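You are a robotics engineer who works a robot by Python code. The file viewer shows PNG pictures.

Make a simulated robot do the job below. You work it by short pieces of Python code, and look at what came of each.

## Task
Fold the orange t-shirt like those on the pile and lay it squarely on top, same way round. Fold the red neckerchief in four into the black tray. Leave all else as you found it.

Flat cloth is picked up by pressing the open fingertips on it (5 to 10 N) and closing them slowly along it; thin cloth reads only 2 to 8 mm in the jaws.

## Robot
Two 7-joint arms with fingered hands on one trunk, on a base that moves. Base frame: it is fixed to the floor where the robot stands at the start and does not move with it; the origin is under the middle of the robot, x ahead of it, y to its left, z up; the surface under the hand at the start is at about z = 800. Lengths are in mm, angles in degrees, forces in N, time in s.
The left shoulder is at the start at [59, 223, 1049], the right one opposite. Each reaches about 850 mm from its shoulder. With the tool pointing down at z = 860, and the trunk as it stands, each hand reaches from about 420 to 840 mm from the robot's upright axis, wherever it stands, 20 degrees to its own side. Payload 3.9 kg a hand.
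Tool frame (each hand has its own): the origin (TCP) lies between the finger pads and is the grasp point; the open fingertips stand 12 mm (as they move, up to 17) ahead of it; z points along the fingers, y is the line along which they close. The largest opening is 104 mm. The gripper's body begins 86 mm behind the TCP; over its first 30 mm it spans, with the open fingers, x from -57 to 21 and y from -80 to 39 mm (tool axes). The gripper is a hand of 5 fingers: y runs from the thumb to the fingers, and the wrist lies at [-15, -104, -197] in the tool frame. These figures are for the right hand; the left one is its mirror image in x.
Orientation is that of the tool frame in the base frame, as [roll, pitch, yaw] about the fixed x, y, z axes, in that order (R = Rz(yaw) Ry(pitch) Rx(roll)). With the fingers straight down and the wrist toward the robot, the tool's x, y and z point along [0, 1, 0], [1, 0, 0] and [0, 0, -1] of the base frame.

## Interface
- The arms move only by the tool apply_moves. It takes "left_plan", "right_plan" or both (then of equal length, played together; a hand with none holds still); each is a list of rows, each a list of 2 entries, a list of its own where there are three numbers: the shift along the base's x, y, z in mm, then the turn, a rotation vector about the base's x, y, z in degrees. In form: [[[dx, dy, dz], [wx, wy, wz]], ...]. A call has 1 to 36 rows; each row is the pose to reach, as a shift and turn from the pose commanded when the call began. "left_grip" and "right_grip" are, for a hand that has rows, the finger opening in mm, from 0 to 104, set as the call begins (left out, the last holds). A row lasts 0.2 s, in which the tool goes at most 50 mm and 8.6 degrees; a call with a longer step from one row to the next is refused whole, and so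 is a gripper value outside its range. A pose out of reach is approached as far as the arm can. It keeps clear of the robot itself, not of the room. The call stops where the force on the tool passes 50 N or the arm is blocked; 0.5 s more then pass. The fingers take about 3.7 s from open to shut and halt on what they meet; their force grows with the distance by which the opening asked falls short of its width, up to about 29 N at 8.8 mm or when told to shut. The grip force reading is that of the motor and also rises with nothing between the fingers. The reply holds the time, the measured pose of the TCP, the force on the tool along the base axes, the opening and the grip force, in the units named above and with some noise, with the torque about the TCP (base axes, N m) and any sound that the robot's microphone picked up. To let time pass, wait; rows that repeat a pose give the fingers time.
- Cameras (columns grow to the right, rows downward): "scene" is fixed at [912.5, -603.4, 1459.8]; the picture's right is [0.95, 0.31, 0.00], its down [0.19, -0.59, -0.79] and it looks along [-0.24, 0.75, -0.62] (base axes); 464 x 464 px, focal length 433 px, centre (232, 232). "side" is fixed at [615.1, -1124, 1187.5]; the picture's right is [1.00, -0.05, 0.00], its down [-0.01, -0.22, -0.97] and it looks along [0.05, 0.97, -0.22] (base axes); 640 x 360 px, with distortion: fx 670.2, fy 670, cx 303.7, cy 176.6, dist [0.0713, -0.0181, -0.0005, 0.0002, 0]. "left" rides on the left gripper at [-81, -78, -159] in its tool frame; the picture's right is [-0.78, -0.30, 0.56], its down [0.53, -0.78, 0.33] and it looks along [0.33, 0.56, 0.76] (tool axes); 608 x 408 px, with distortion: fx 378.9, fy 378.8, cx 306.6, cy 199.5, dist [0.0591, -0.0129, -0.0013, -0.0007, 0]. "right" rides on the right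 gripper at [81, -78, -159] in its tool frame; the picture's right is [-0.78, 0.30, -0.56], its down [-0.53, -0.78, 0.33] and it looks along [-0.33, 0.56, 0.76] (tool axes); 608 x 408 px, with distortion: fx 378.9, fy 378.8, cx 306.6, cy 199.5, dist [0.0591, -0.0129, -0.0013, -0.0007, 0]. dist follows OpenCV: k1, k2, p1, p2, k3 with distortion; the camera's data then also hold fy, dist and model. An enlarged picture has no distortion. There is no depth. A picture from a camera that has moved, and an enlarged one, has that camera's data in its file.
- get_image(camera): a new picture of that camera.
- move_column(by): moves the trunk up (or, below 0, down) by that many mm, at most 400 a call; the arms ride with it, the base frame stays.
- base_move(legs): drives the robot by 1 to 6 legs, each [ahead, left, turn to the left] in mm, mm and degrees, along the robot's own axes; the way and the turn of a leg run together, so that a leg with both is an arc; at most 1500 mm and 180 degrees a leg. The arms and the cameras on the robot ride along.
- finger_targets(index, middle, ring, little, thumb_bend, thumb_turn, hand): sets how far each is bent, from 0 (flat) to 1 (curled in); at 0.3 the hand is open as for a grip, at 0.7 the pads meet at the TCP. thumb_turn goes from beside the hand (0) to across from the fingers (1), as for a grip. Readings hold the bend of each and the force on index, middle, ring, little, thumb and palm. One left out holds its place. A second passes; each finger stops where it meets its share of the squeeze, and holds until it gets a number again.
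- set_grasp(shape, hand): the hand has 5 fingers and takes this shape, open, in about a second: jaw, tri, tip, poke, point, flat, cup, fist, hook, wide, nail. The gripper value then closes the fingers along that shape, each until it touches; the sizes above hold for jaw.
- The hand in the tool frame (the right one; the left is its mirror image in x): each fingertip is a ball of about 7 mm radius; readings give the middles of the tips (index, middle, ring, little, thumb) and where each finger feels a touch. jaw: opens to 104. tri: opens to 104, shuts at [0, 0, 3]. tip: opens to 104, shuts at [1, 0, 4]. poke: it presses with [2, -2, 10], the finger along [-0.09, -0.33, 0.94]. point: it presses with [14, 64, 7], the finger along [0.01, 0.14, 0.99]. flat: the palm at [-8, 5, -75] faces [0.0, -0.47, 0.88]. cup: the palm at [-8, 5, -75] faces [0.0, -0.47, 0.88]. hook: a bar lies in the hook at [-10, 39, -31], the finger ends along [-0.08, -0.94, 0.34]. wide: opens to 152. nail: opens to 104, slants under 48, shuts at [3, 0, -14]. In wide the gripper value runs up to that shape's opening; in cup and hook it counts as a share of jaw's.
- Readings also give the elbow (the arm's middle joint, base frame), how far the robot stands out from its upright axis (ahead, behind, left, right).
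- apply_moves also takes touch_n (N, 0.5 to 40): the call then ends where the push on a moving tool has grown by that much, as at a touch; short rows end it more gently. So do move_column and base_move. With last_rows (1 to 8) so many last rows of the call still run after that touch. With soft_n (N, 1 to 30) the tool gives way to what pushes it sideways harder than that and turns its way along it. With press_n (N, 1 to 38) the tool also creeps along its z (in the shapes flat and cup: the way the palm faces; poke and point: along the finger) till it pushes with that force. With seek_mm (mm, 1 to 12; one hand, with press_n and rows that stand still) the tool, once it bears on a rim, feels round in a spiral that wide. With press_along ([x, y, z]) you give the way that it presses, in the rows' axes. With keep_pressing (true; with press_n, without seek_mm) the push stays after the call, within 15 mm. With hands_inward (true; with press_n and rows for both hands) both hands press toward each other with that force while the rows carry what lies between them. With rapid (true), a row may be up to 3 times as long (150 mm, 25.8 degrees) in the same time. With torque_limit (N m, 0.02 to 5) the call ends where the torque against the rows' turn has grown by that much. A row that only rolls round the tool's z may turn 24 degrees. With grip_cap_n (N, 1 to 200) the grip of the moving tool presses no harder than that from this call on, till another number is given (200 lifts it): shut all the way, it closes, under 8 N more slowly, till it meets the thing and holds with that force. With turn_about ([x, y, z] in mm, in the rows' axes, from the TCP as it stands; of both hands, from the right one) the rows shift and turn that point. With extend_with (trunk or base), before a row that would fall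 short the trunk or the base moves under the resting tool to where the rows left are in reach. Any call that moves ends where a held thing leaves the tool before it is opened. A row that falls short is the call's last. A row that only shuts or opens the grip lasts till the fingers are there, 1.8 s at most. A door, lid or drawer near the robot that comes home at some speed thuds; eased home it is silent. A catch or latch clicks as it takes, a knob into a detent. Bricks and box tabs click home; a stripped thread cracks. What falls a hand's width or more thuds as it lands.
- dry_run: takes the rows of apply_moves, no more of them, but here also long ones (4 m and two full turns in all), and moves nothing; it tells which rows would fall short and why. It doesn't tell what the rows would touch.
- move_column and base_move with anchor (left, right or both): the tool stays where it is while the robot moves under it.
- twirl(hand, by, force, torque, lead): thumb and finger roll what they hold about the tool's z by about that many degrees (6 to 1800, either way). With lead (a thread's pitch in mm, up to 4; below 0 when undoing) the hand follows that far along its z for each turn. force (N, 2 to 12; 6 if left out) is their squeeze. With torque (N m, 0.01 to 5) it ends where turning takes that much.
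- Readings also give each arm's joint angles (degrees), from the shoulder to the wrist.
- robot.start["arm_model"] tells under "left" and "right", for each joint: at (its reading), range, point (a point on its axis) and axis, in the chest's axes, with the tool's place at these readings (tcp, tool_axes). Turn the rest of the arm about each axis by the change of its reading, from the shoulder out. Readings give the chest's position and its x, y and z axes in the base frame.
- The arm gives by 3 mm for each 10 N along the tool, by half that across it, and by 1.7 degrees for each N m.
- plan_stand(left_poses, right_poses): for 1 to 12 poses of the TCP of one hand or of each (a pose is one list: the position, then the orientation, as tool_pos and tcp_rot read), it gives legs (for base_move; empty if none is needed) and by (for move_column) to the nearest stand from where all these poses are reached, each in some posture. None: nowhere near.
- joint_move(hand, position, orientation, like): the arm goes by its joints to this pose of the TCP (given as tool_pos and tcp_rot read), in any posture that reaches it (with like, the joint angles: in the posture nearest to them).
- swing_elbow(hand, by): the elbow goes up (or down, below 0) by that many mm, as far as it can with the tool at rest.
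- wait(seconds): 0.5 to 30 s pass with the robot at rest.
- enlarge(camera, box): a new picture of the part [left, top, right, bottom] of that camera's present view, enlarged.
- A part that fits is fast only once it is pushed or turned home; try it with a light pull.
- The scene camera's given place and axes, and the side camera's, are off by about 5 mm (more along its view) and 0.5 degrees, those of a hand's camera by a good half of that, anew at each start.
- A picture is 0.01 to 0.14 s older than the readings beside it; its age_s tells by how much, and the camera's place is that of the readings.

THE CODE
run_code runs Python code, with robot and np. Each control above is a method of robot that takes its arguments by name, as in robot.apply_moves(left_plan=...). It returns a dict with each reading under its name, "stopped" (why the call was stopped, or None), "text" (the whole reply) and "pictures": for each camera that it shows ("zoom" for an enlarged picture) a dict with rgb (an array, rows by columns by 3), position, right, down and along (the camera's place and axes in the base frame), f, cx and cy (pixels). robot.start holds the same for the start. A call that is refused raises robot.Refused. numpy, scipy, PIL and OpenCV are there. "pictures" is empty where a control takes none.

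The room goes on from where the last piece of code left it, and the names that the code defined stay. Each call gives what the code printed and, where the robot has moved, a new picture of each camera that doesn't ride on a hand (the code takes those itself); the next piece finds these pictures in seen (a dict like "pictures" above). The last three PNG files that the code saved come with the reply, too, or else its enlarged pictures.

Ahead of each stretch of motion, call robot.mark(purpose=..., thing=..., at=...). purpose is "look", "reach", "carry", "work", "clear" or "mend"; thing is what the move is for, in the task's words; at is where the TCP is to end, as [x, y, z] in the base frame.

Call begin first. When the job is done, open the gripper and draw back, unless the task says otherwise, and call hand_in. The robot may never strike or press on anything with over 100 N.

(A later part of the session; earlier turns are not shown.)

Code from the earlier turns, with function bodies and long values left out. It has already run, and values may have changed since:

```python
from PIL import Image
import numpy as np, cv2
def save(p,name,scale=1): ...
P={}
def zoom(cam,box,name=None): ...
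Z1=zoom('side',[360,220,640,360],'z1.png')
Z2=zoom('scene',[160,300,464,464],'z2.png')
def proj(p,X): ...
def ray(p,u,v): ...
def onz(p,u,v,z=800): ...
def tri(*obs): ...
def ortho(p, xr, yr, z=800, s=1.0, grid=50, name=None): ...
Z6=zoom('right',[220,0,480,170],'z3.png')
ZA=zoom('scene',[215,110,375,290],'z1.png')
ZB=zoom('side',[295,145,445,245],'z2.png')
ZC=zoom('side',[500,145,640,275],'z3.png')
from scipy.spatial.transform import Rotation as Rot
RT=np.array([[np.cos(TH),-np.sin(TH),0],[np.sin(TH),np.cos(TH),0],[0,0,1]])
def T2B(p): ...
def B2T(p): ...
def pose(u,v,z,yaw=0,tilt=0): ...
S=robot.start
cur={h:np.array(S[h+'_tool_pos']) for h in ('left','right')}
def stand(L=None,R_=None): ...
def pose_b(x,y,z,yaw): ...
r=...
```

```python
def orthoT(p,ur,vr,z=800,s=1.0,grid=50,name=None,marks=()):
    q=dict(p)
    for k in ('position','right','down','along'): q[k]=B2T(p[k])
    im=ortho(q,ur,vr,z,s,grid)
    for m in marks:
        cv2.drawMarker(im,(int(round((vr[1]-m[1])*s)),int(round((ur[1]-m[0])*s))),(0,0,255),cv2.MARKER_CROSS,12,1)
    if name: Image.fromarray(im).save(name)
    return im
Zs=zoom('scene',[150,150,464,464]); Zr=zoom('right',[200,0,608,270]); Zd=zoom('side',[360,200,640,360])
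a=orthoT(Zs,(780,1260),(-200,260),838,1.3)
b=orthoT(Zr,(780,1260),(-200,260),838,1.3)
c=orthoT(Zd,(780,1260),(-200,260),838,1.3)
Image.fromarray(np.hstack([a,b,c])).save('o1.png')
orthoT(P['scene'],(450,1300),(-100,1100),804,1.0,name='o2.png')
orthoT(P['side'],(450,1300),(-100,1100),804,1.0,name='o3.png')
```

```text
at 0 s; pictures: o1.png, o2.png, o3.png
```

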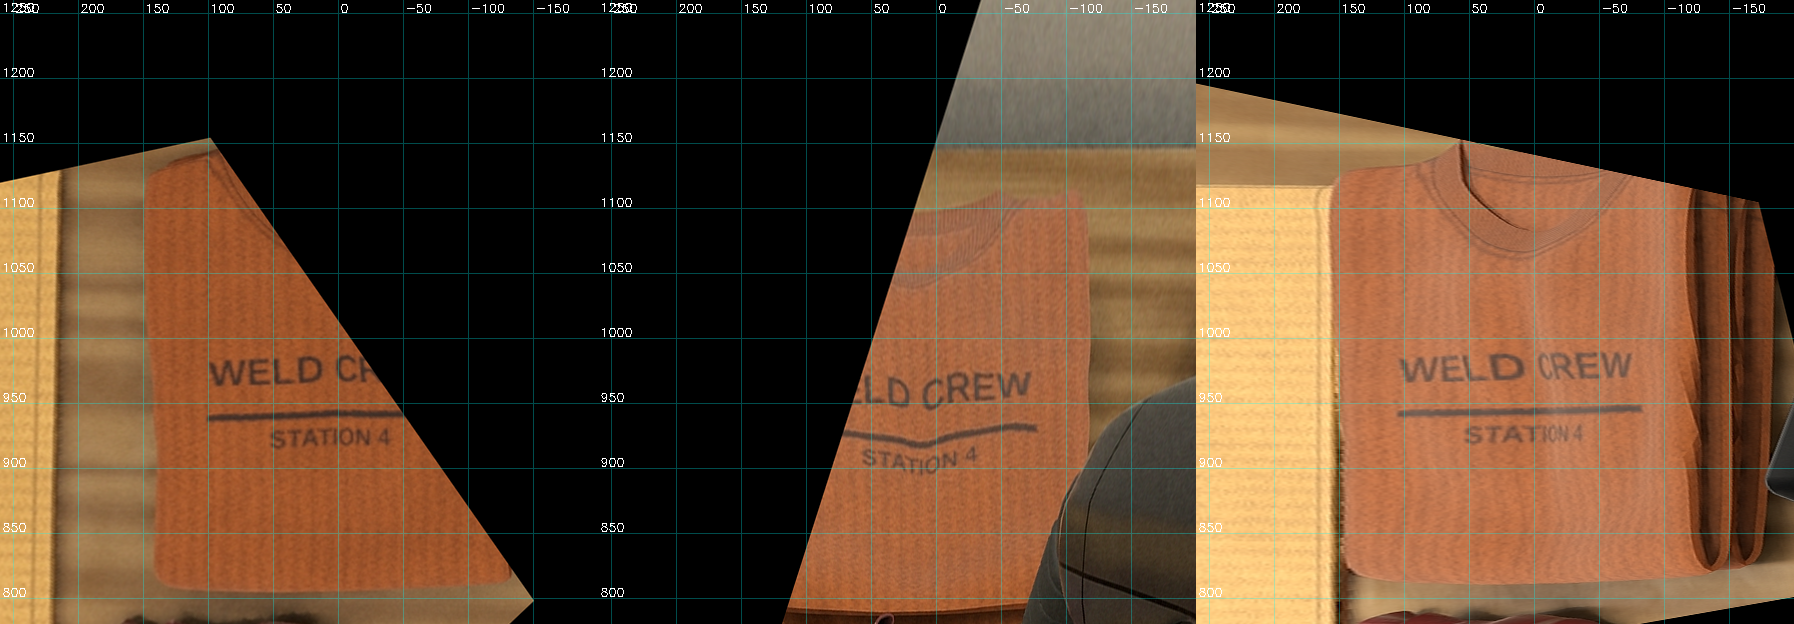

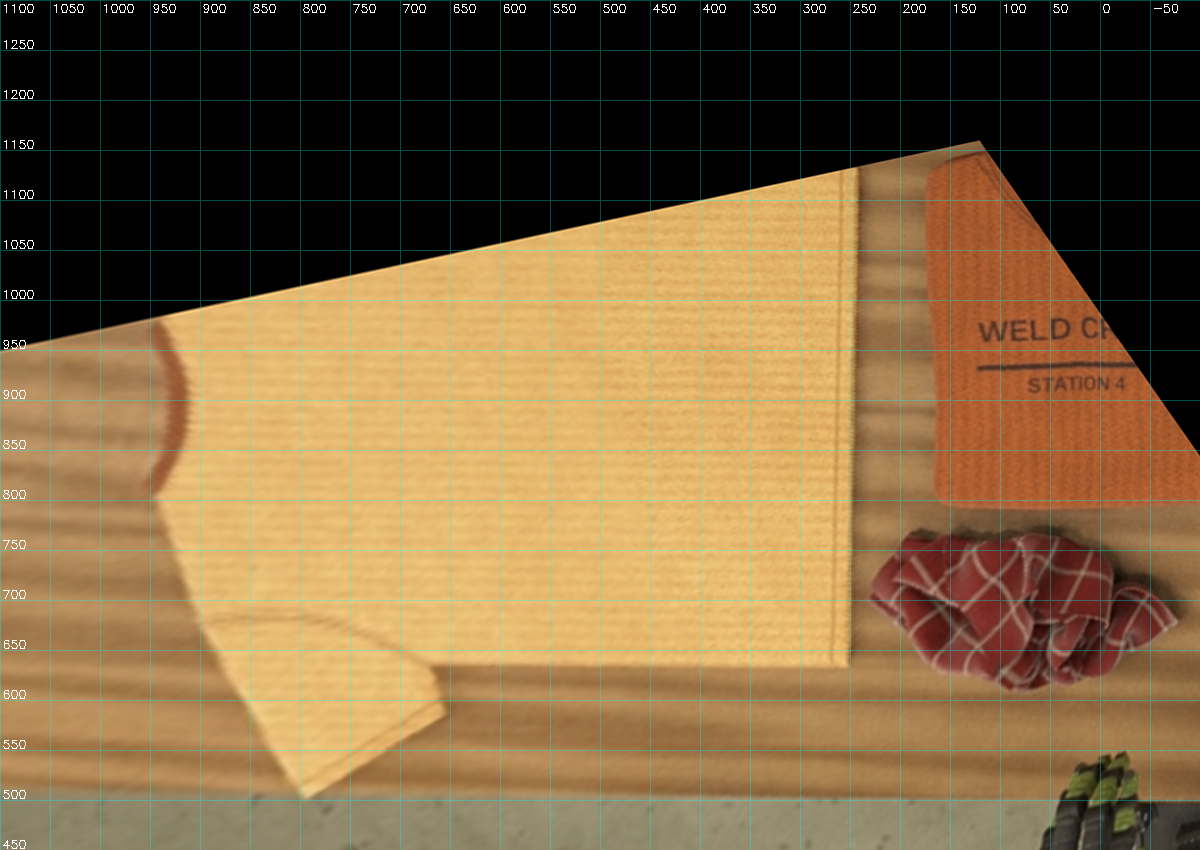

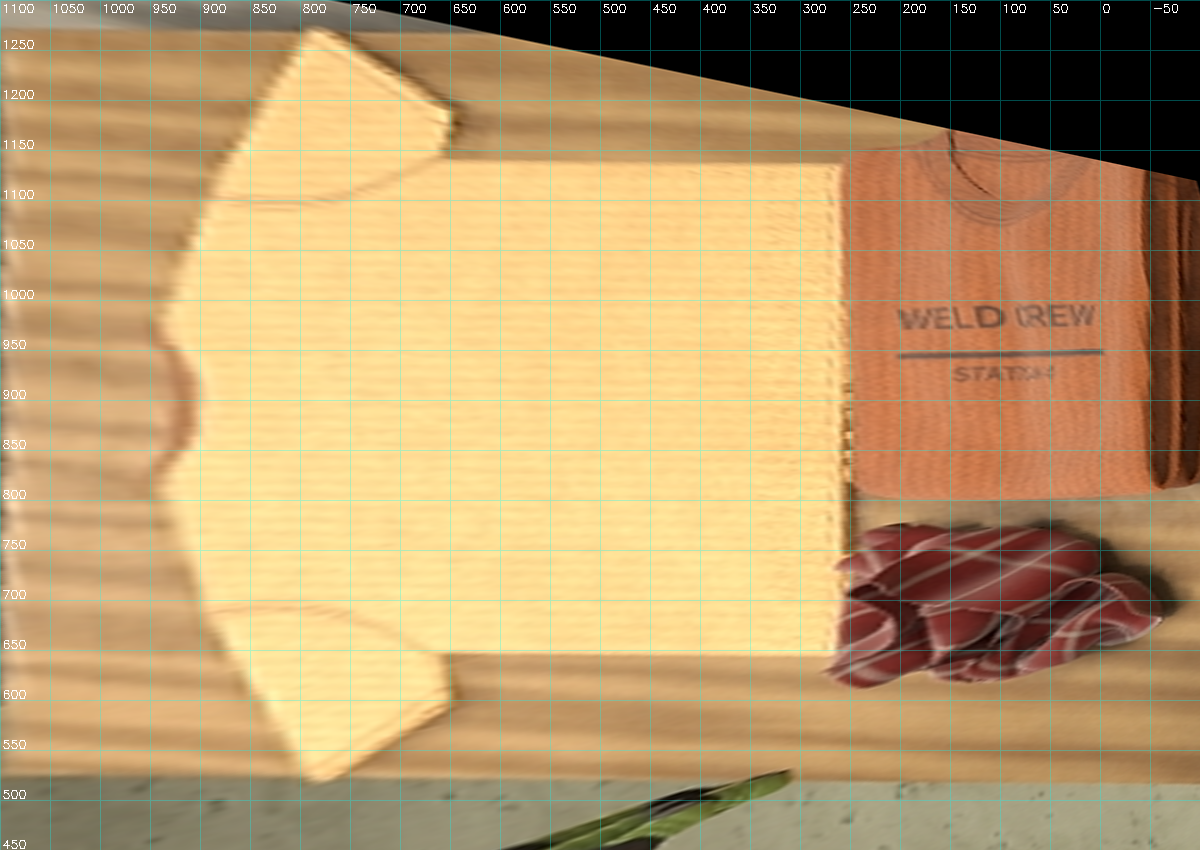

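```python
from scipy.interpolate import CubicSpline, PchipInterpolator
from scipy.spatial.transform import Slerp
ST={'r':robot.start}
def upd(r):
    if 'left_tool_pos' in r: ST['r']=r
    return r
RDOWN=Rot.from_euler('xyz',[180,0,90],degrees=True)
RTr=Rot.from_matrix(RT)
def ori(yaw=0,tilt=0,roll=0):
    # table-frame orientation; tilt>0: fingers point ahead
    return Rot.from_euler('z',yaw,degrees=True)*Rot.from_euler('y',-tilt,degrees=True)*Rot.from_euler('x',roll,degrees=True)*RDOWN
def W(u,v,z,yaw=0,tilt=0,roll=0): return (np.array([u,v,z],float),ori(yaw,tilt,roll))
def now(h):
    r=ST['r']
    return (B2T(r[h+'_tool_pos']),RTr.inv()*Rot.from_euler('xyz',r[h+'_tcp_rot'],degrees=True))
def basepose():
    x,y,a=ST['r']['robot x, y, heading'];p=B2T([x,y,0]);return p[0],p[1],a+17
def torows(h,poses):
    p0,R0=now(h)
    return [[[float(a) for a in T2B(p-p0)],[float(a) for a in T2B((R*R0.inv()).as_rotvec(degrees=True))]] for p,R in poses]
def vdry(stand,L=None,R=None,dz=0):
    # dry run as if the base stood at stand=(u,v,heading)
    bu,bv,ba=basepose()
    Q=Rot.from_euler('z',ba-stand[2],degrees=True)
    def m(w): return (Q.apply(w[0]-[stand[0],stand[1],dz])+[bu,bv,0],Q*w[1])
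    kw={}
    if L: kw['left_plan']=torows('left',[m(w) for w in L])
    if R: kw['right_plan']=torows('right',[m(w) for w in R])
    try: r=robot.dry_run(**kw)
    except robot.Refused as e: return 'REF '+str(e)
    return '\n'.join(l[:330] for l in r['text'].split('\n') if 'fingertips' not in l)
def show(r=None):
    r=r or ST['r']
    print('t',r.get('clock'),'stopped:',r.get('stopped'),'base',np.round(basepose(),1))
    for h in ('left','right'):
        p,R=now(h)
        e=(R*RDOWN.inv()).as_euler('ZYX',degrees=True)
        print(' ',h,p.round(1),'yaw/tilt/roll',np.round([e[0],-e[1],e[2]],1),'F',B2T(r[h+'_wrist_force']).round(1),'w',r[h+'_gripper_width'],'gf',r[h+'_grip_force'],'ff',r[h+'_finger forces'],'q',r[h+'_joint angles'])
for su in (170,200):
    print(su,vdry((su,525,0),[W(545,775,900),W(545,775,812),W(620,775,950),W(746,775,1000),W(927,775,825)],[W(660,285,900),W(660,285,812),W(700,285,870),W(746,285,890),W(811,285,825)]))
print(vdry((420,525,0),[W(746,775,1000),W(927,775,825,0,-35),W(927,775,900),W(1225,775,900),W(1225,775,812)],[W(746,285,890),W(811,285,825,0,-35),W(811,285,900),W(1105,285,900),W(1105,285,812)]))
print(vdry((420,525,-10),[W(746,775,1000),W(927,775,825,0,-35),W(927,775,900),W(1225,775,900),W(1225,775,812),W(1024,775,1000,0,30),W(840,775,830,0,45)],[W(746,285,890),W(811,285,825,0,-35),W(811,285,900),W(1105,285,900),W(1105,285,812),W(1024,285,890,0,30),W(960,285,830,0,45)]))
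```

```text
170 left hand would fall short: row 1, 2 (row 1: joint 4 at its end (1 is at the shoulder); short by 16.0 mm and 0.0 degrees; another posture of the arm reaches the last pose; with extend_with the robot looks for a place from which the rows are in reach)
200 left hand would fall short: row 1, 2, 3 (row 1: joint 4 at its end (1 is at the shoulder); short by 46.0 mm and 0.0 degrees; another posture of the arm reaches the last pose; with extend_with the robot looks for a place from which the rows are in reach)
left hand would fall short: row 1, 4, 5 (row 1: joint 4 at its end (1 is at the shoulder); short by 12.0 mm and 0.0 degrees; the last pose is in reach with the trunk moved by -150.0 mm; with extend_with the robot looks for a place from which the rows are in reach)
right hand would fall short: row 1, 2 (row 1: joint 4 at its end (1 is at the shoulder); short by 67.0 mm and 0.0 degrees; another posture of the arm reaches the last pose; with extend_with the robot looks for a place from which the rows are in reach)
left hand would fall short: row 1, 2, 7 (row 1: joint 4 at its end (1 is at the shoulder); short by 52.0 mm and 1.0 degrees; the last pose is in reach with the trunk moved by 50.0 mm; with extend_with the robot looks for a place from which the rows are in reach)
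right hand would fall short: row 1, 7 (row 1: joint 4 at its end (1 is at the shoulder); short by 31.0 mm and 1.0 degrees; another posture of the arm reaches the last pose; with extend_with the robot looks for a place from which the rows are in reach)
at 0 s; pictures: scene, side
```

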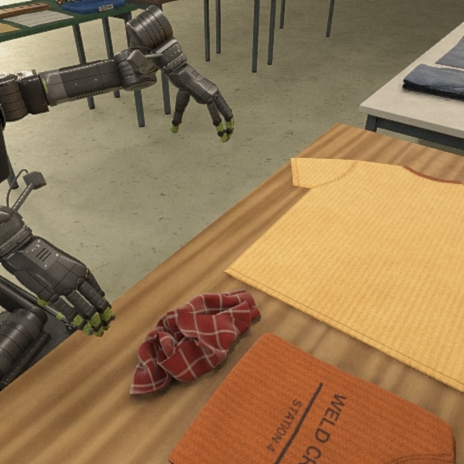

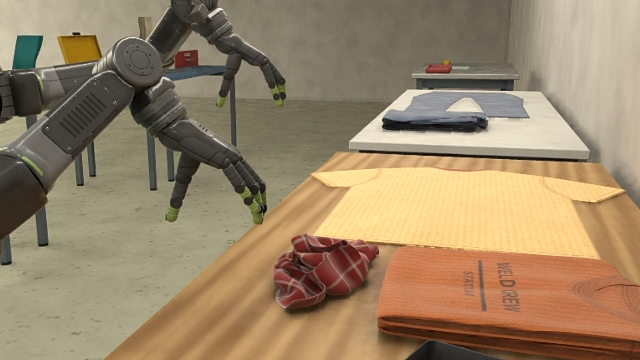

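```python
print(vdry((145,485,0),[W(555,780,900),W(555,780,812),W(620,780,950),W(746,780,1000),W(925,780,825)],[W(660,285,900),W(660,285,812),W(700,285,870),W(746,285,890),W(811,285,825)]))
def leg_to(u,v,a):
    bu,bv,ba=basepose()
    th=np.radians(a-ba)
    d=Rot.from_euler('z',-ba,degrees=True).apply([u-bu,v-bv,0])
    d=Rot.from_euler('z',-th/2).apply(d)/(np.sinc(th/2/np.pi))
    return [float(d[0]),float(d[1]),float(a-ba)]
def mark(purpose,thing,at): robot.mark(purpose=purpose,thing=thing,at=[float(a) for a in T2B(at)])
print(leg_to(145,485,0))
mark('reach','orange t-shirt',[555,780,812])
r=upd(robot.base_move(legs=[leg_to(145,485,0)]));show()
def cams(*cs):
    out=[]
    for c in cs:
        P[c]=robot.get_image(camera=c)['pictures'][c];out.append(P[c])
    return out
P0=dict(P)
cams('left','right','scene','side')
save(P['left'],'l.png',2);save(P['right'],'r.png',2)
```

```text
every row is in reach
[216.62205105014283, 458.5409967833838, -16.9]
t 3.4 stopped: None base [1.483e+02 4.806e+02 2.000e-01]
  left [ 718.   701.7 1035.3] yaw/tilt/roll [ 0.5 -0.3 -0.1] F [-0.3 -0.1 -0.1] w 103.7 gf 0.1 ff [0.0, 0.0, 0.1, 0.0, 0.1, 0.1] q [104.5, 43.6, -62.0, 96.5, 67.9, -96.7, 46.0]
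  right [682.3 250.7 931.9] yaw/tilt/roll [ 0.3 -0.1  0. ] F [-0.1  0.1  0. ] w 103.7 gf 0.0 ff [0.0, 0.0, 0.0, 0.0, 0.1, 0.0] q [78.4, 48.7, -46.2, 113.2, -124.1, 97.6, -132.2]
at 3 s; pictures: scene, side, l.png, r.png
```

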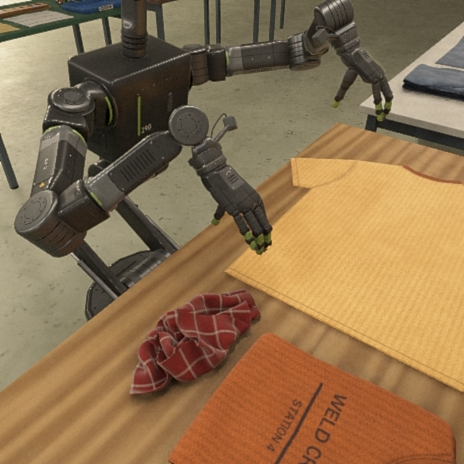

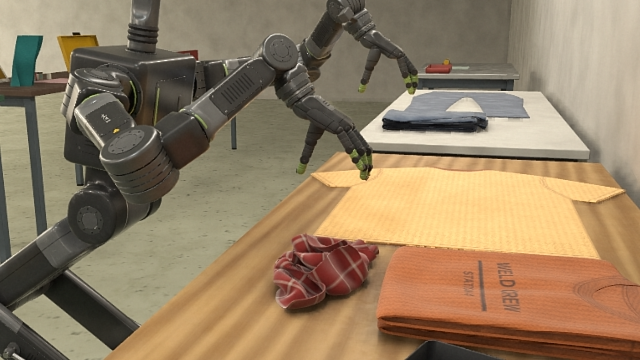

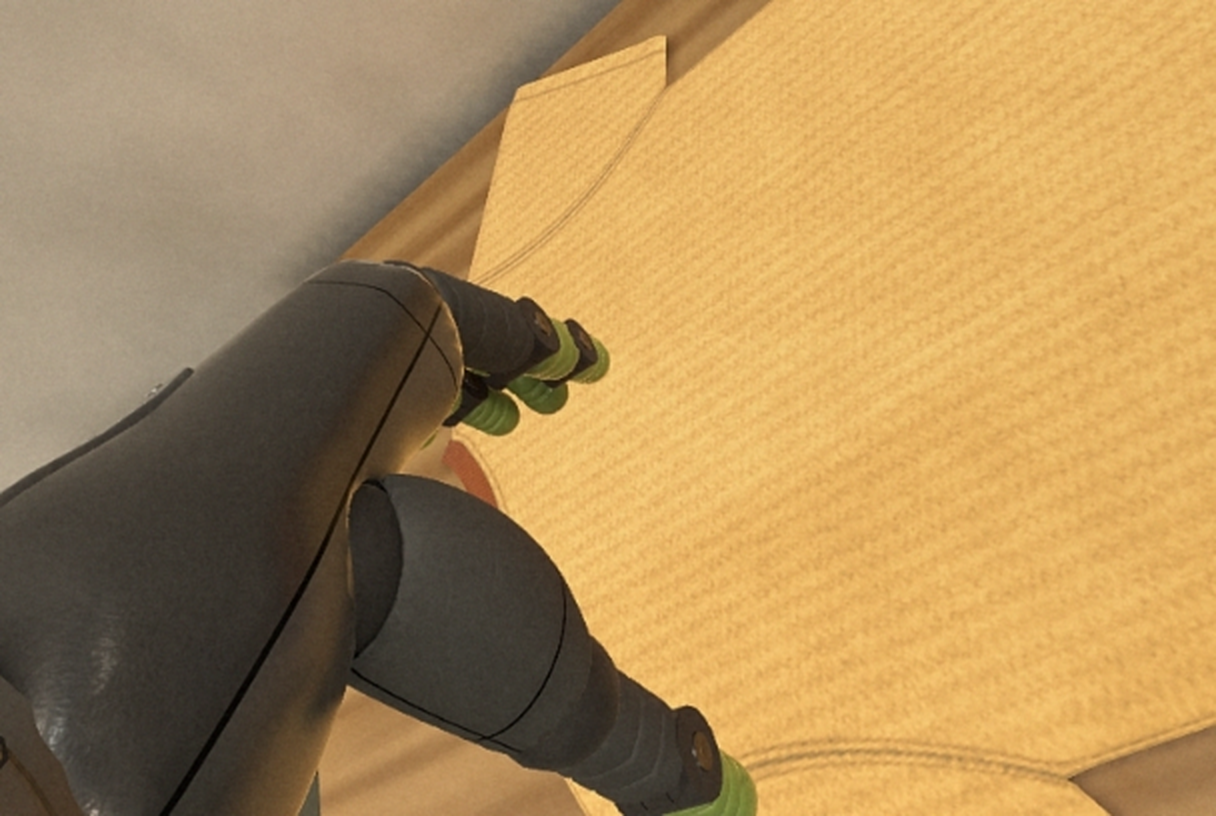

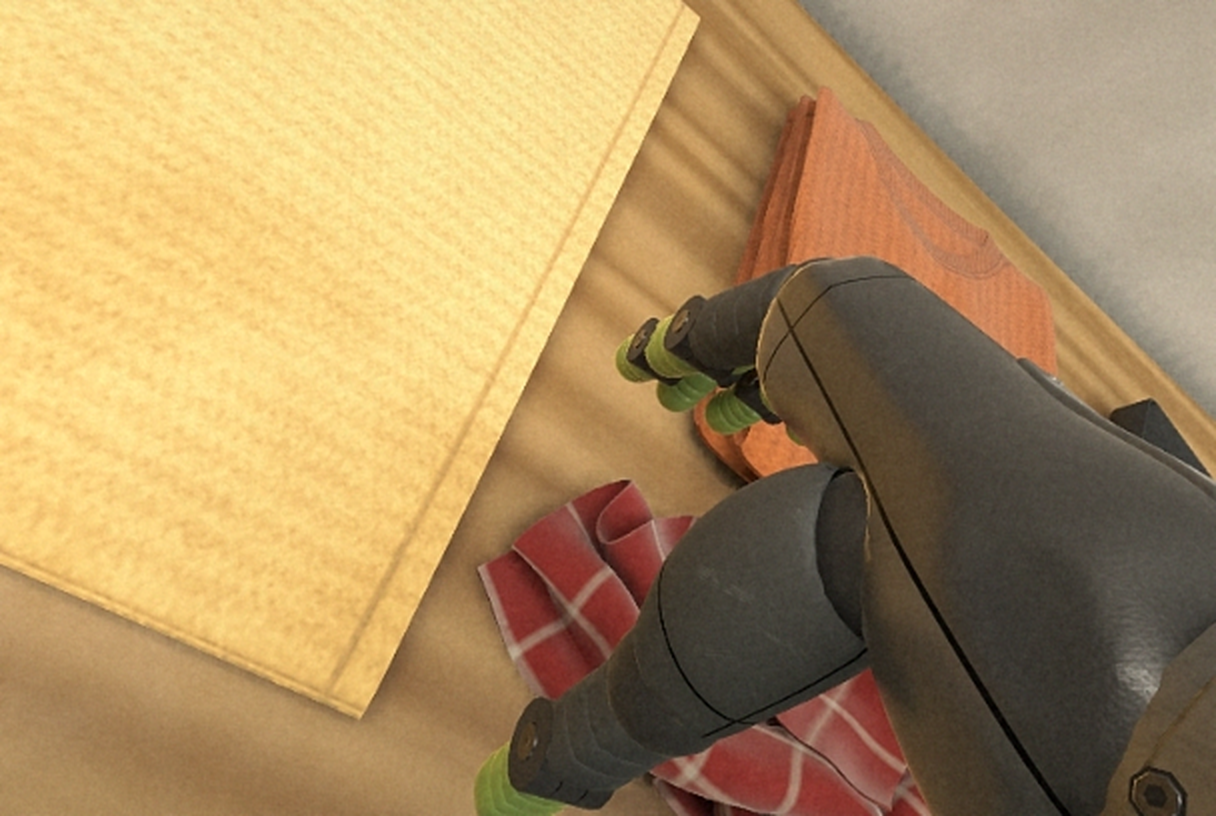

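```python
from scipy.optimize import least_squares
P1=dict(P)
h=lambda u,v:((u-0.5)/2,(v-0.5)/2)
OBS=[('left',P1['left'],'armN',h(1069,778)),('left',P1['left'],'armF',h(665,88)),('left',P1['left'],'lowF',h(666,36)),('left',P1['left'],'tipF',h(518,87)),
('right',P1['right'],'hemN',h(360,719)),('right',P1['right'],'hemF',h(700,16)),('right',P1['right'],'k1',h(477,567)),
('left',P0['left'],'hemN',h(1083,272)),('left',P0['left'],'armN',h(465,471)),('left',P0['left'],'k1',h(1080,152)),('left',P0['left'],'tabFL',h(234,122)),
('scene',ZA,'hemN',(49,416)),('scene',ZA,'armN',(274,202)),('scene',ZA,'tipN',(221,124)),('scene',ZA,'lowN',(228,195)),('scene',ZA,'tabNL',(343,33)),
('side',ZB,'hemN',(116,322)),('side',ZB,'armN',(252,149)),('side',ZB,'tipN',(106,102)),('side',ZB,'lowN',(179,150)),('side',ZB,'tabNL',(203,25)),
('side',ZC,'armF',(449,150)),('side',ZC,'lowF',(517,154)),('side',ZC,'tipF',(595,124)),('side',ZC,'hemF',(527,313)),('side',ZC,'tabFL',(527,51)),
('side',Z1,'lineR',(286,234)),('right',Z6,'lineR',(447,229)),('side',Z1,'lineL',(278,118)),('scene',Z2,'lineL',(247,341)),
('scene',P0['scene'],'k2',h(261,788)),('right',P0['right'],'k2',h(623,430))]
CN=['left','right','scene','side']
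def corr(p,c):
    q=dict(p);M=np.stack([p['right'],p['down'],p['along']],1).astype(float)
    M2=M@Rot.from_rotvec(c[:3],degrees=True).as_matrix()
    q['right'],q['down'],q['along']=M2[:,0],M2[:,1],M2[:,2];q['position']=np.asarray(p['position'])+M@c[3:]
    return q
def BA(OBS,known={},zs=None):
    names=sorted({o[2] for o in OBS}-set(known))
    X0=np.array([onz(*[(o[1],*o[3]) for o in OBS if o[2]==n][0],805) for n in names])
    flat=['armN','armF','lowF','tipF','hemN','hemF','tipN','lowN']
    def f(x):
        C=x[:24].reshape(4,6);z=x[24];X=dict(zip(names,x[25:].reshape(-1,3)));X.update(known)
        res=[]
        for c,p,n,uv in OBS:
            q=corr(p,C[CN.index(c)]);res+=list((proj(q,X[n])-uv)/p['f']/0.002)
        for i,c in enumerate(CN):
            s=(0.3,2.5) if i<2 else (0.5,5)
            res+=list(C[i,:3]/s[0])+list(C[i,3:]/s[1])
        for n in flat: res.append((X[n][2]-z)/1.0)
        for n in ('tabNL','tabFL'): res.append((X[n][2]-z+4)/1.5)
        res.append((z-804)/10 if zs is None else (z-zs)/0.7)
        return np.array(res)
    s=least_squares(f,np.r_[np.zeros(24),804,X0.ravel()],loss='soft_l1')
    print('z',s.x[24].round(1),'rms',np.sqrt(np.mean(s.fun[:2*len(OBS)]**2)).round(2))
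    print(s.x[:24].reshape(4,6).round(2))
    for n,X in zip(names,s.x[25:].reshape(-1,3)): print(n,B2T(X).round(1))
    return dict(zip(CN,s.x[:24].reshape(4,6)))
CAL=BA(OBS)
def C(c,p=None): return corr(p if p is not None else P[c],CAL[c])
orthoT(C('left'),(450,1300),(150,1100),804,1.0,name='o1.png');
orthoT(C('scene'),(450,1300),(-100,1100),804,1.0,name='o2.png');
```

```text
z 802.8 rms 0.39
[[-9.000e-02 -1.900e-01  6.000e-02 -2.600e-01 -1.080e+00 -3.200e-01]
 [ 7.000e-02  9.000e-02  1.300e-01  2.100e-01 -1.000e-02 -5.800e-01]
 [-2.000e-01  3.000e-02 -2.300e-01  3.010e+00 -1.300e-01  1.052e+01]
 [ 1.100e-01 -1.000e-01  1.000e-01 -3.280e+00  3.580e+00 -4.500e+00]]
armF [1139.8  663.7  802.8]
armN [640.7 665.1 802.3]
hemF [1131.1  249.9  802.8]
hemN [639.7 251.7 803.2]
k1 [706.4 235.1 801.9]
k2 [695.9 -79.5 822.7]
lineL [939.2 105.7 834. ]
lineR [942.4 -79.4 833. ]
lowF [1187.2  643.5  803.1]
lowN [594.  648.2 802.8]
tabFL [1270.  1121.   798.4]
tabNL [ 517.1 1121.6  798.8]
tipF [1272.6  775.8  803.2]
tipN [510.1 784.3 802.8]
at 3 s; pictures: o1.png, o2.png
```

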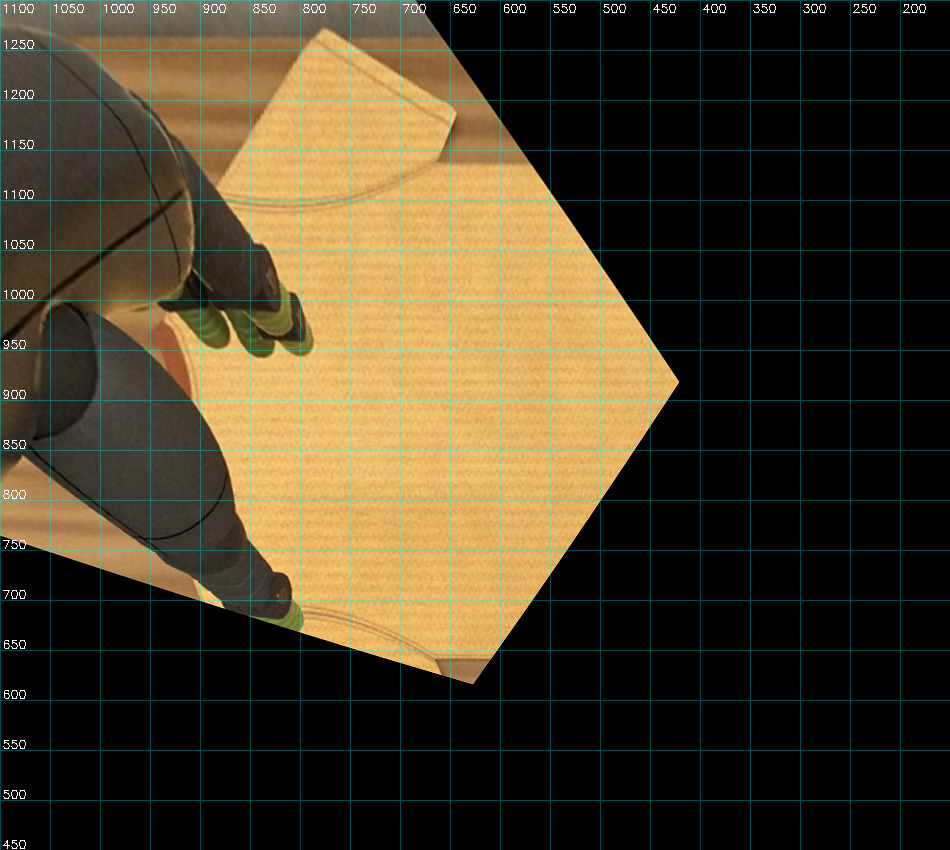

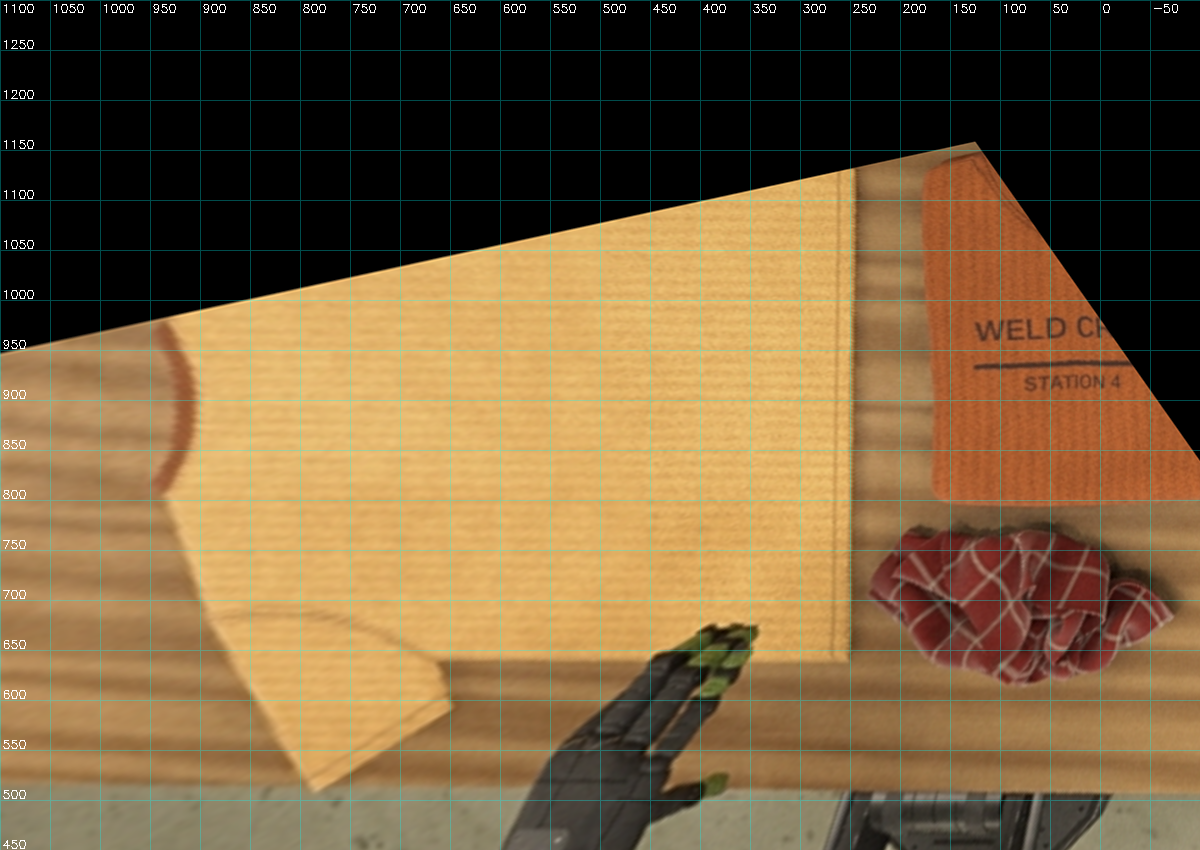

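```python
np.set_printoptions(suppress=True,linewidth=200)
def spline(h,wps,n,ease=True,tk=None,start=None):
    pts=[start or now(h)]+list(wps)
    Pp=np.array([p for p,_ in pts]);Rs=Rot.concatenate([R for _,R in pts])
    if tk is None:
        d=np.linalg.norm(np.diff(Pp,axis=0),axis=1)+3*np.array([(Rs[i+1]*Rs[i].inv()).magnitude()*57.3 for i in range(len(pts)-1)])+1e-3
        tk=np.r_[0,np.cumsum(d)]/d.sum()
    else: tk=np.r_[0,tk]/tk[-1]
    t=np.arange(1,n+1)/n
    if ease: t=0.35*t+0.65*(t*t*(3-2*t))
    t=np.clip(t,0,1)
    Pn=PchipInterpolator(tk,Pp,axis=0)(t);Rn=Slerp(tk,Rs)(t)
    return [(Pn[i],Rn[i]) for i in range(n)]
def play(L=None,R=None,dry=False,quiet=False,**kw):
    if L is not None: kw['left_plan']=torows('left',L)
    if R is not None: kw['right_plan']=torows('right',R)
    if dry:
        r=robot.dry_run(**{k:v for k,v in kw.items() if k.endswith('_plan')})
        t='\n'.join(l[:330] for l in r['text'].split('\n') if 'fingertips' not in l)
        return t
    r=upd(robot.apply_moves(**kw))
    if not quiet: show()
    return r
def go(L=None,R=None,n=10,tk=None,ease=True,check=True,**kw):
    l=spline('left',L,n,ease,tk) if L else None
    r_=spline('right',R,n,ease,tk) if R else None
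    if check:
        t=play(l,r_,dry=True)
        if 'every row is in reach' not in t: raise RuntimeError(t)
    return play(l,r_,**kw)
mark('reach','orange t-shirt',[553,780,826])
r=go([W(570,775,880),W(553,780,828)],[W(668,278,875),W(667,282,828)],n=14,tk=[0.72,1],left_grip=36,right_grip=36)
print(r['left_fingertips'],r['right_fingertips'])
cams('left','right')
save(P['left'],'l.png',2);save(P['right'],'r.png',2)
```

```text
t 7.2 stopped: None base [148.3 480.8   0.2]
  left [552.1 780.  829.9] yaw/tilt/roll [-0.1 -0.1 -0.2] F [-0.1 -0.2 -0.2] w 35.8 gf 0.1 ff [0.1, 0.0, 0.0, 0.0, 0.1, 0.0] q [71.7, 83.6, -65.6, 138.4, 54.2, -69.0, 59.7]
  right [665.7 281.3 828.8] yaw/tilt/roll [ 0.3 -0.1  0. ] F [ 0.1  0.1 -0.1] w 34.6 gf 0.1 ff [0.1, 0.0, 0.1, 0.1, 0.0, 0.0] q [66.8, 48.7, -53.4, 118.6, -135.9, 88.8, -124.4]
[[-6.3, 25.4, 4.2], [10.8, 24.5, 4.1], [27.0, 26.5, -0.2], [42.4, 28.1, -12.5], [-0.4, -26.8, 3.0]] [[6.2, 24.9, 3.5], [-10.8, 25.7, 3.6], [-27.7, 25.9, 0.1], [-43.3, 28.0, -12.5], [-0.1, -26.7, 2.6]]
at 7 s; pictures: scene, side, l.png, r.png
```

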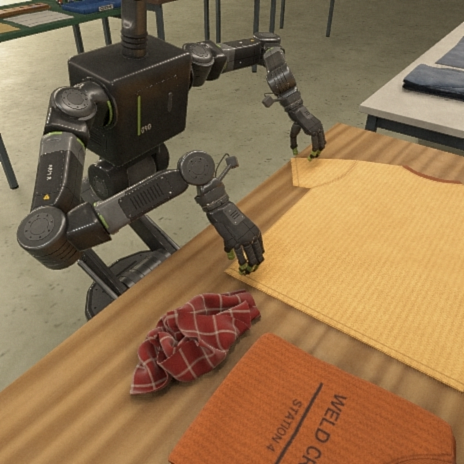

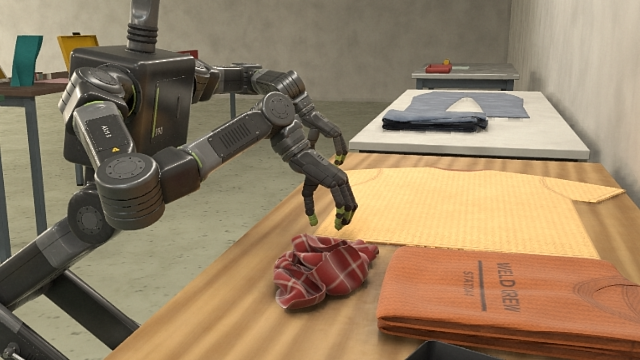

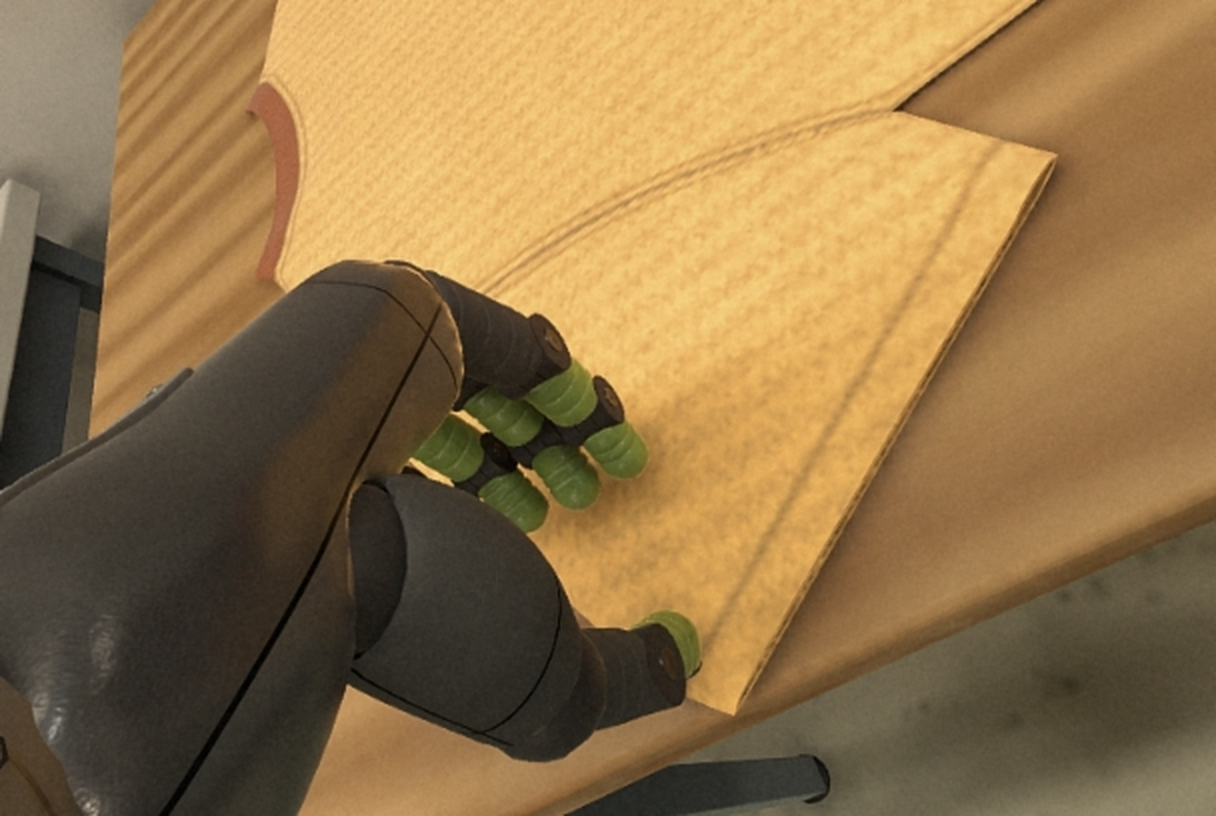

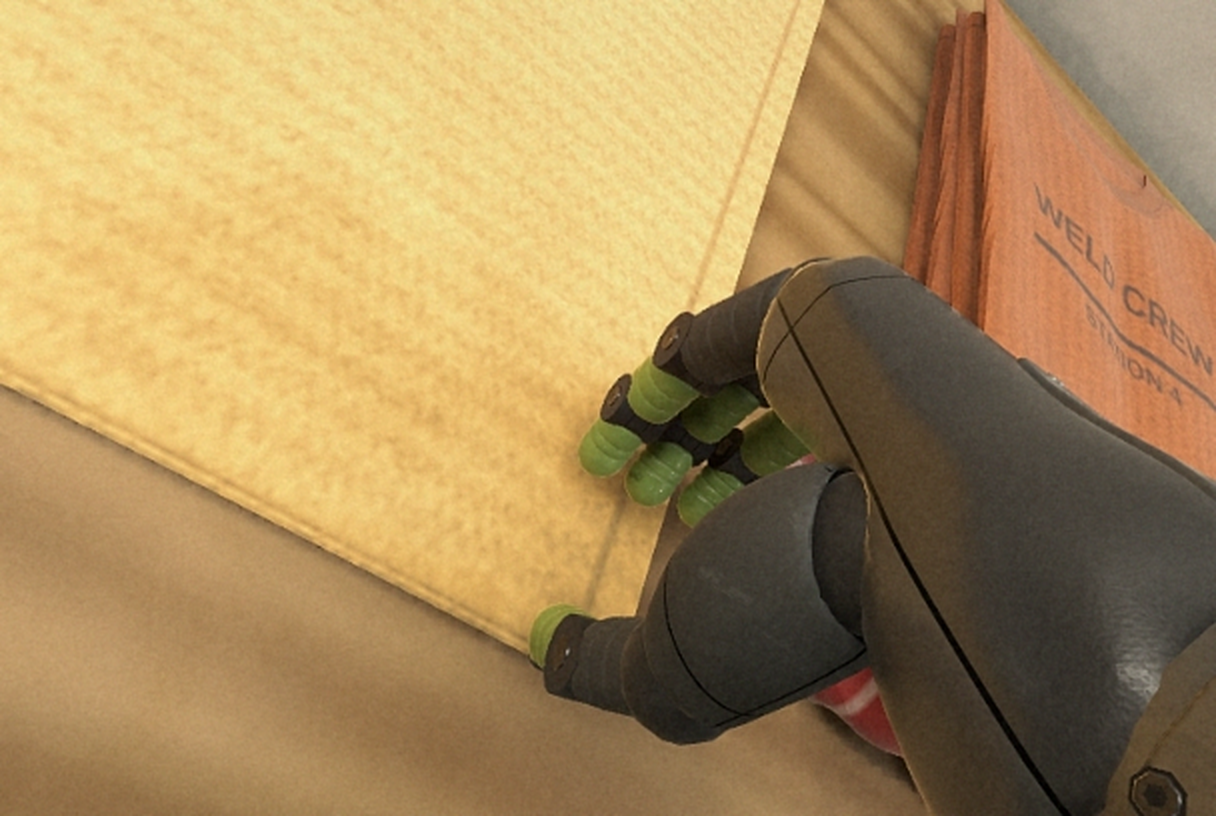

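```python
def tips(h):
    p,R=now(h);return p+R.apply(np.array(ST['r'][h+'_fingertips']))
print(tips('left').round(),tips('right').round())
a=orthoT(C('left'),(480,680),(680,880),803,3,grid=20,marks=tips('left'))
b=orthoT(C('right'),(580,780),(180,380),803,3,grid=20,marks=tips('right'))
Image.fromarray(np.hstack([a,b])).save('o1.png')
for c in ('left','right'):
    print(proj(C(c),np.array([T2B(t) for t in tips(c)]))*2)
```

```text
[[577. 774. 826.]
 [577. 791. 826.]
 [579. 807. 830.]
 [580. 822. 842.]
 [525. 780. 827.]] [[691. 288. 825.]
 [691. 271. 825.]
 [692. 254. 829.]
 [694. 238. 841.]
 [639. 281. 826.]]
[[625.63511738 451.39768608]
 [578.81049764 485.10188817]
 [524.61575925 503.83363986]
 [454.04103624 516.1426736 ]
 [670.7622448  643.98943977]]
[[605.76137912 450.12547774]
 [653.67476964 478.87742176]
 [706.34067459 504.86371965]
 [778.54753953 515.58572196]
 [562.76738503 641.60188371]]
at 7 s; pictures: o1.png
```

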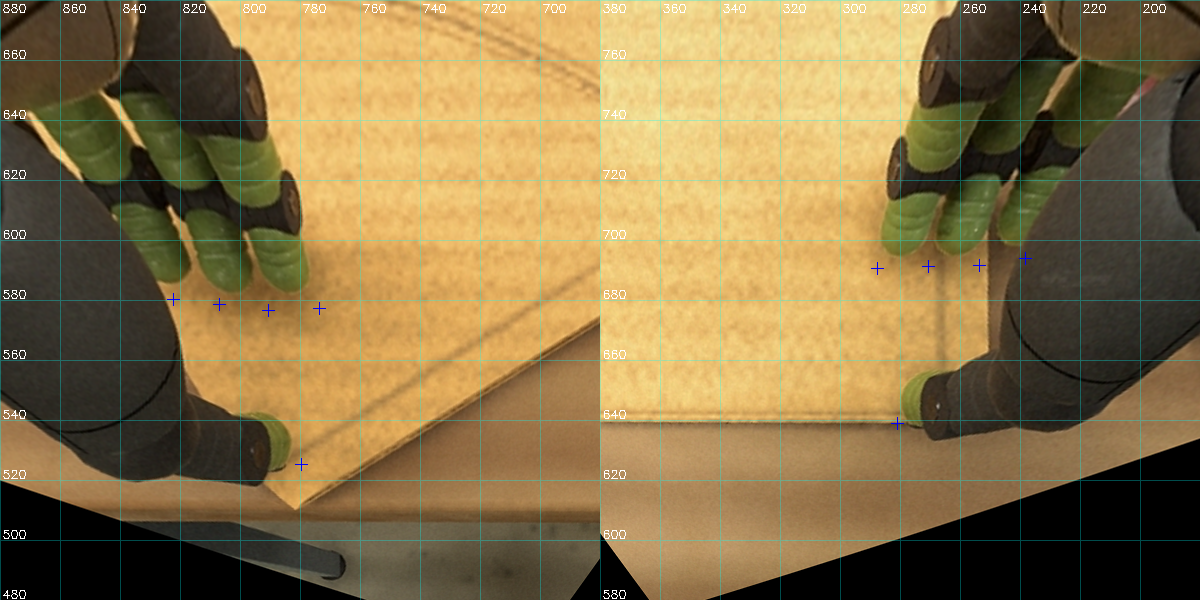

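```python
def sh(h,d): 
    p,R=now(h);return (p+np.array(d,float),R)
pl,pr=now('left'),now('right')
L=[(pl[0]+np.array([0,0,-12])*min(1,(i+1)/3),pl[1]) for i in range(6)]
R=[(pr[0]+np.array([4,0,-11])*min(1,(i+1)/3),pr[1]) for i in range(6)]
r=play(L,R,press_n=7)
print(r['text'])
```

```text
t 8.9 stopped: None base [148.3 480.8   0.2]
  left [551.9 779.6 812.5] yaw/tilt/roll [-0.   0.5  0.1] F [0.3 0.3 8.7] w 36.2 gf 0.0 ff [0.0, 0.0, 0.0, 0.1, 0.1, 0.0] q [68.9, 83.2, -67.2, 138.2, 49.4, -67.0, 61.6]
  right [670.1 281.8 813. ] yaw/tilt/roll [0.3 0.5 0.1] F [-1.  -0.2  7.5] w 36.7 gf 0.0 ff [0.1, 0.1, 0.0, 0.0, 0.0, 0.0] q [65.0, 48.6, -54.5, 117.4, -138.3, 86.0, -124.3]
clock: 8.9
left_tool_pos: [755.7, 584.2, 812.5]
left_tcp_rot: [179.5, -0.1, 73.0]
left_wrist_force: [0.4, 0.2, 8.7]
left_mean force: [0.2, 0.06, 9.16]
left_wrist_torque: [0.05, -0.03, 0.03]
left_gripper_width: 36.2
left_grip_force: 0.0
left_shape: jaw
left_bend: [0.56, 0.56, 0.56, 0.56, 0.56, 1.0]
left_finger forces: [0.0, 0.0, 0.0, 0.1, 0.1, 0.0]
left_fingertips: [[-6.3, 25.4, 4.2], [10.8, 24.5, 4.1], [27.0, 26.5, -0.2], [42.4, 28.1, -12.5], [-0.4, -26.8, 3.0]]
left_joint angles: [68.9, 83.2, -67.2, 138.2, 49.4, -67.0, 61.6]
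left_elbow: [542.0, 908.0, 1026.0]
right_tool_pos: [723.2, 73.6, 813.0]
right_tcp_rot: [179.5, -0.1, 73.3]
right_wrist_force: [-1.0, 0.1, 7.5]
right_mean force: [-0.69, -0.13, 8.38]
right_wrist_torque: [-0.04, -0.17, 0.02]
right_gripper_width: 36.7
right_grip_force: 0.0
right_shape: jaw
right_bend: [0.57, 0.57, 0.56, 0.56, 0.55, 1.0]
right_finger forces: [0.1, 0.1, 0.0, 0.0, 0.0, 0.0]
right_fingertips: [[5.8, 24.7, 4.1], [-10.1, 24.4, 4.0], [-27.7, 25.9, 0.1], [-43.3, 28.0, -12.5], [0.0, -25.8, 2.0]]
right_joint angles: [65.0, 48.6, -54.5, 117.4, -138.3, 86.0, -124.3]
right_elbow: [390.0, -94.0, 928.0]
left joints allow a turn about the tool's z of: [230.0, -100.0]
right joints allow a turn about the tool's z of: [310.0, -40.0]
trunk travel left (down, up): [-173.0, 218.0]
robot x, y, heading: [282.4, 416.4, -16.8]
stands out: [580.0, 420.0, 620.0, 530.0]
chest position: [296.8, 412.0, 1054.9]
chest axes: [[0.9442, -0.2828, -0.1688], [0.2869, 0.958, -0.0004], [0.1618, -0.0481, 0.9856]]
at 9 s; pictures: scene, side
```

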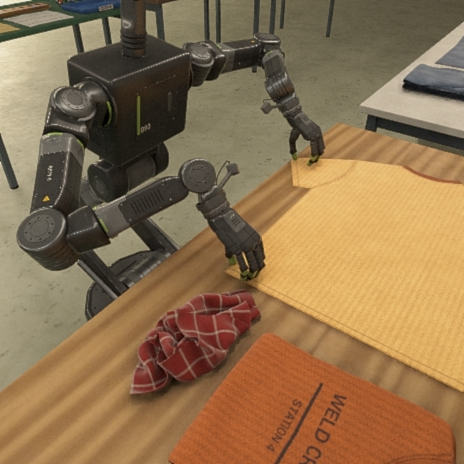

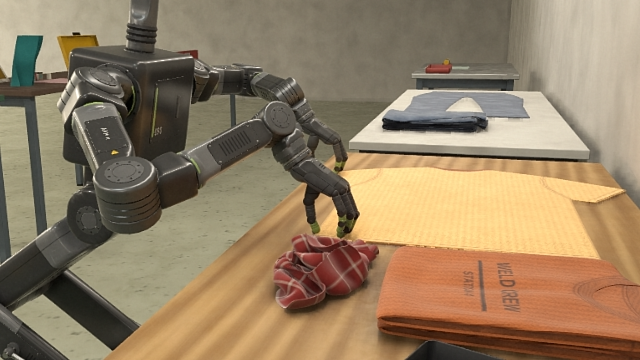

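```python
def pinch(hands,shift,n=8,press=7,**kw):
    a={}
    for h in hands:
        p,R=now(h);d=np.array(shift[h],float)
        a[h]=[(p+d*min(1,(i+1)/(n-2)),R) for i in range(n)]
        kw[h+'_grip']=0
    return play(a.get('left'),a.get('right'),press_n=press,**kw)
r=pinch(['left','right'],{'left':[10,0,0],'right':[10,0,0]})
cams('left','right')
save(P['left'],'l.png',2);save(P['right'],'r.png',2)
```

```text
t 11.1 stopped: None base [148.2 480.7   0.2]
  left [562.  779.6 813.1] yaw/tilt/roll [-0.1  0.5 -0. ] F [-0.4 -0.8  7.6] w 0.0 gf 29.1 ff [0.0, 0.0, 0.1, 0.0, 0.0, 0.0] q [69.2, 81.7, -66.7, 136.3, 50.0, -67.3, 60.5]
  right [680.1 282.1 814.1] yaw/tilt/roll [0.3 0.4 0.1] F [1.4 0.5 9.3] w 0.0 gf 15.8 ff [0.0, 0.0, 0.0, 0.0, 0.0, 0.0] q [65.9, 47.6, -54.6, 115.2, -138.0, 85.6, -125.4]
at 11 s; pictures: scene, side, l.png, r.png
```

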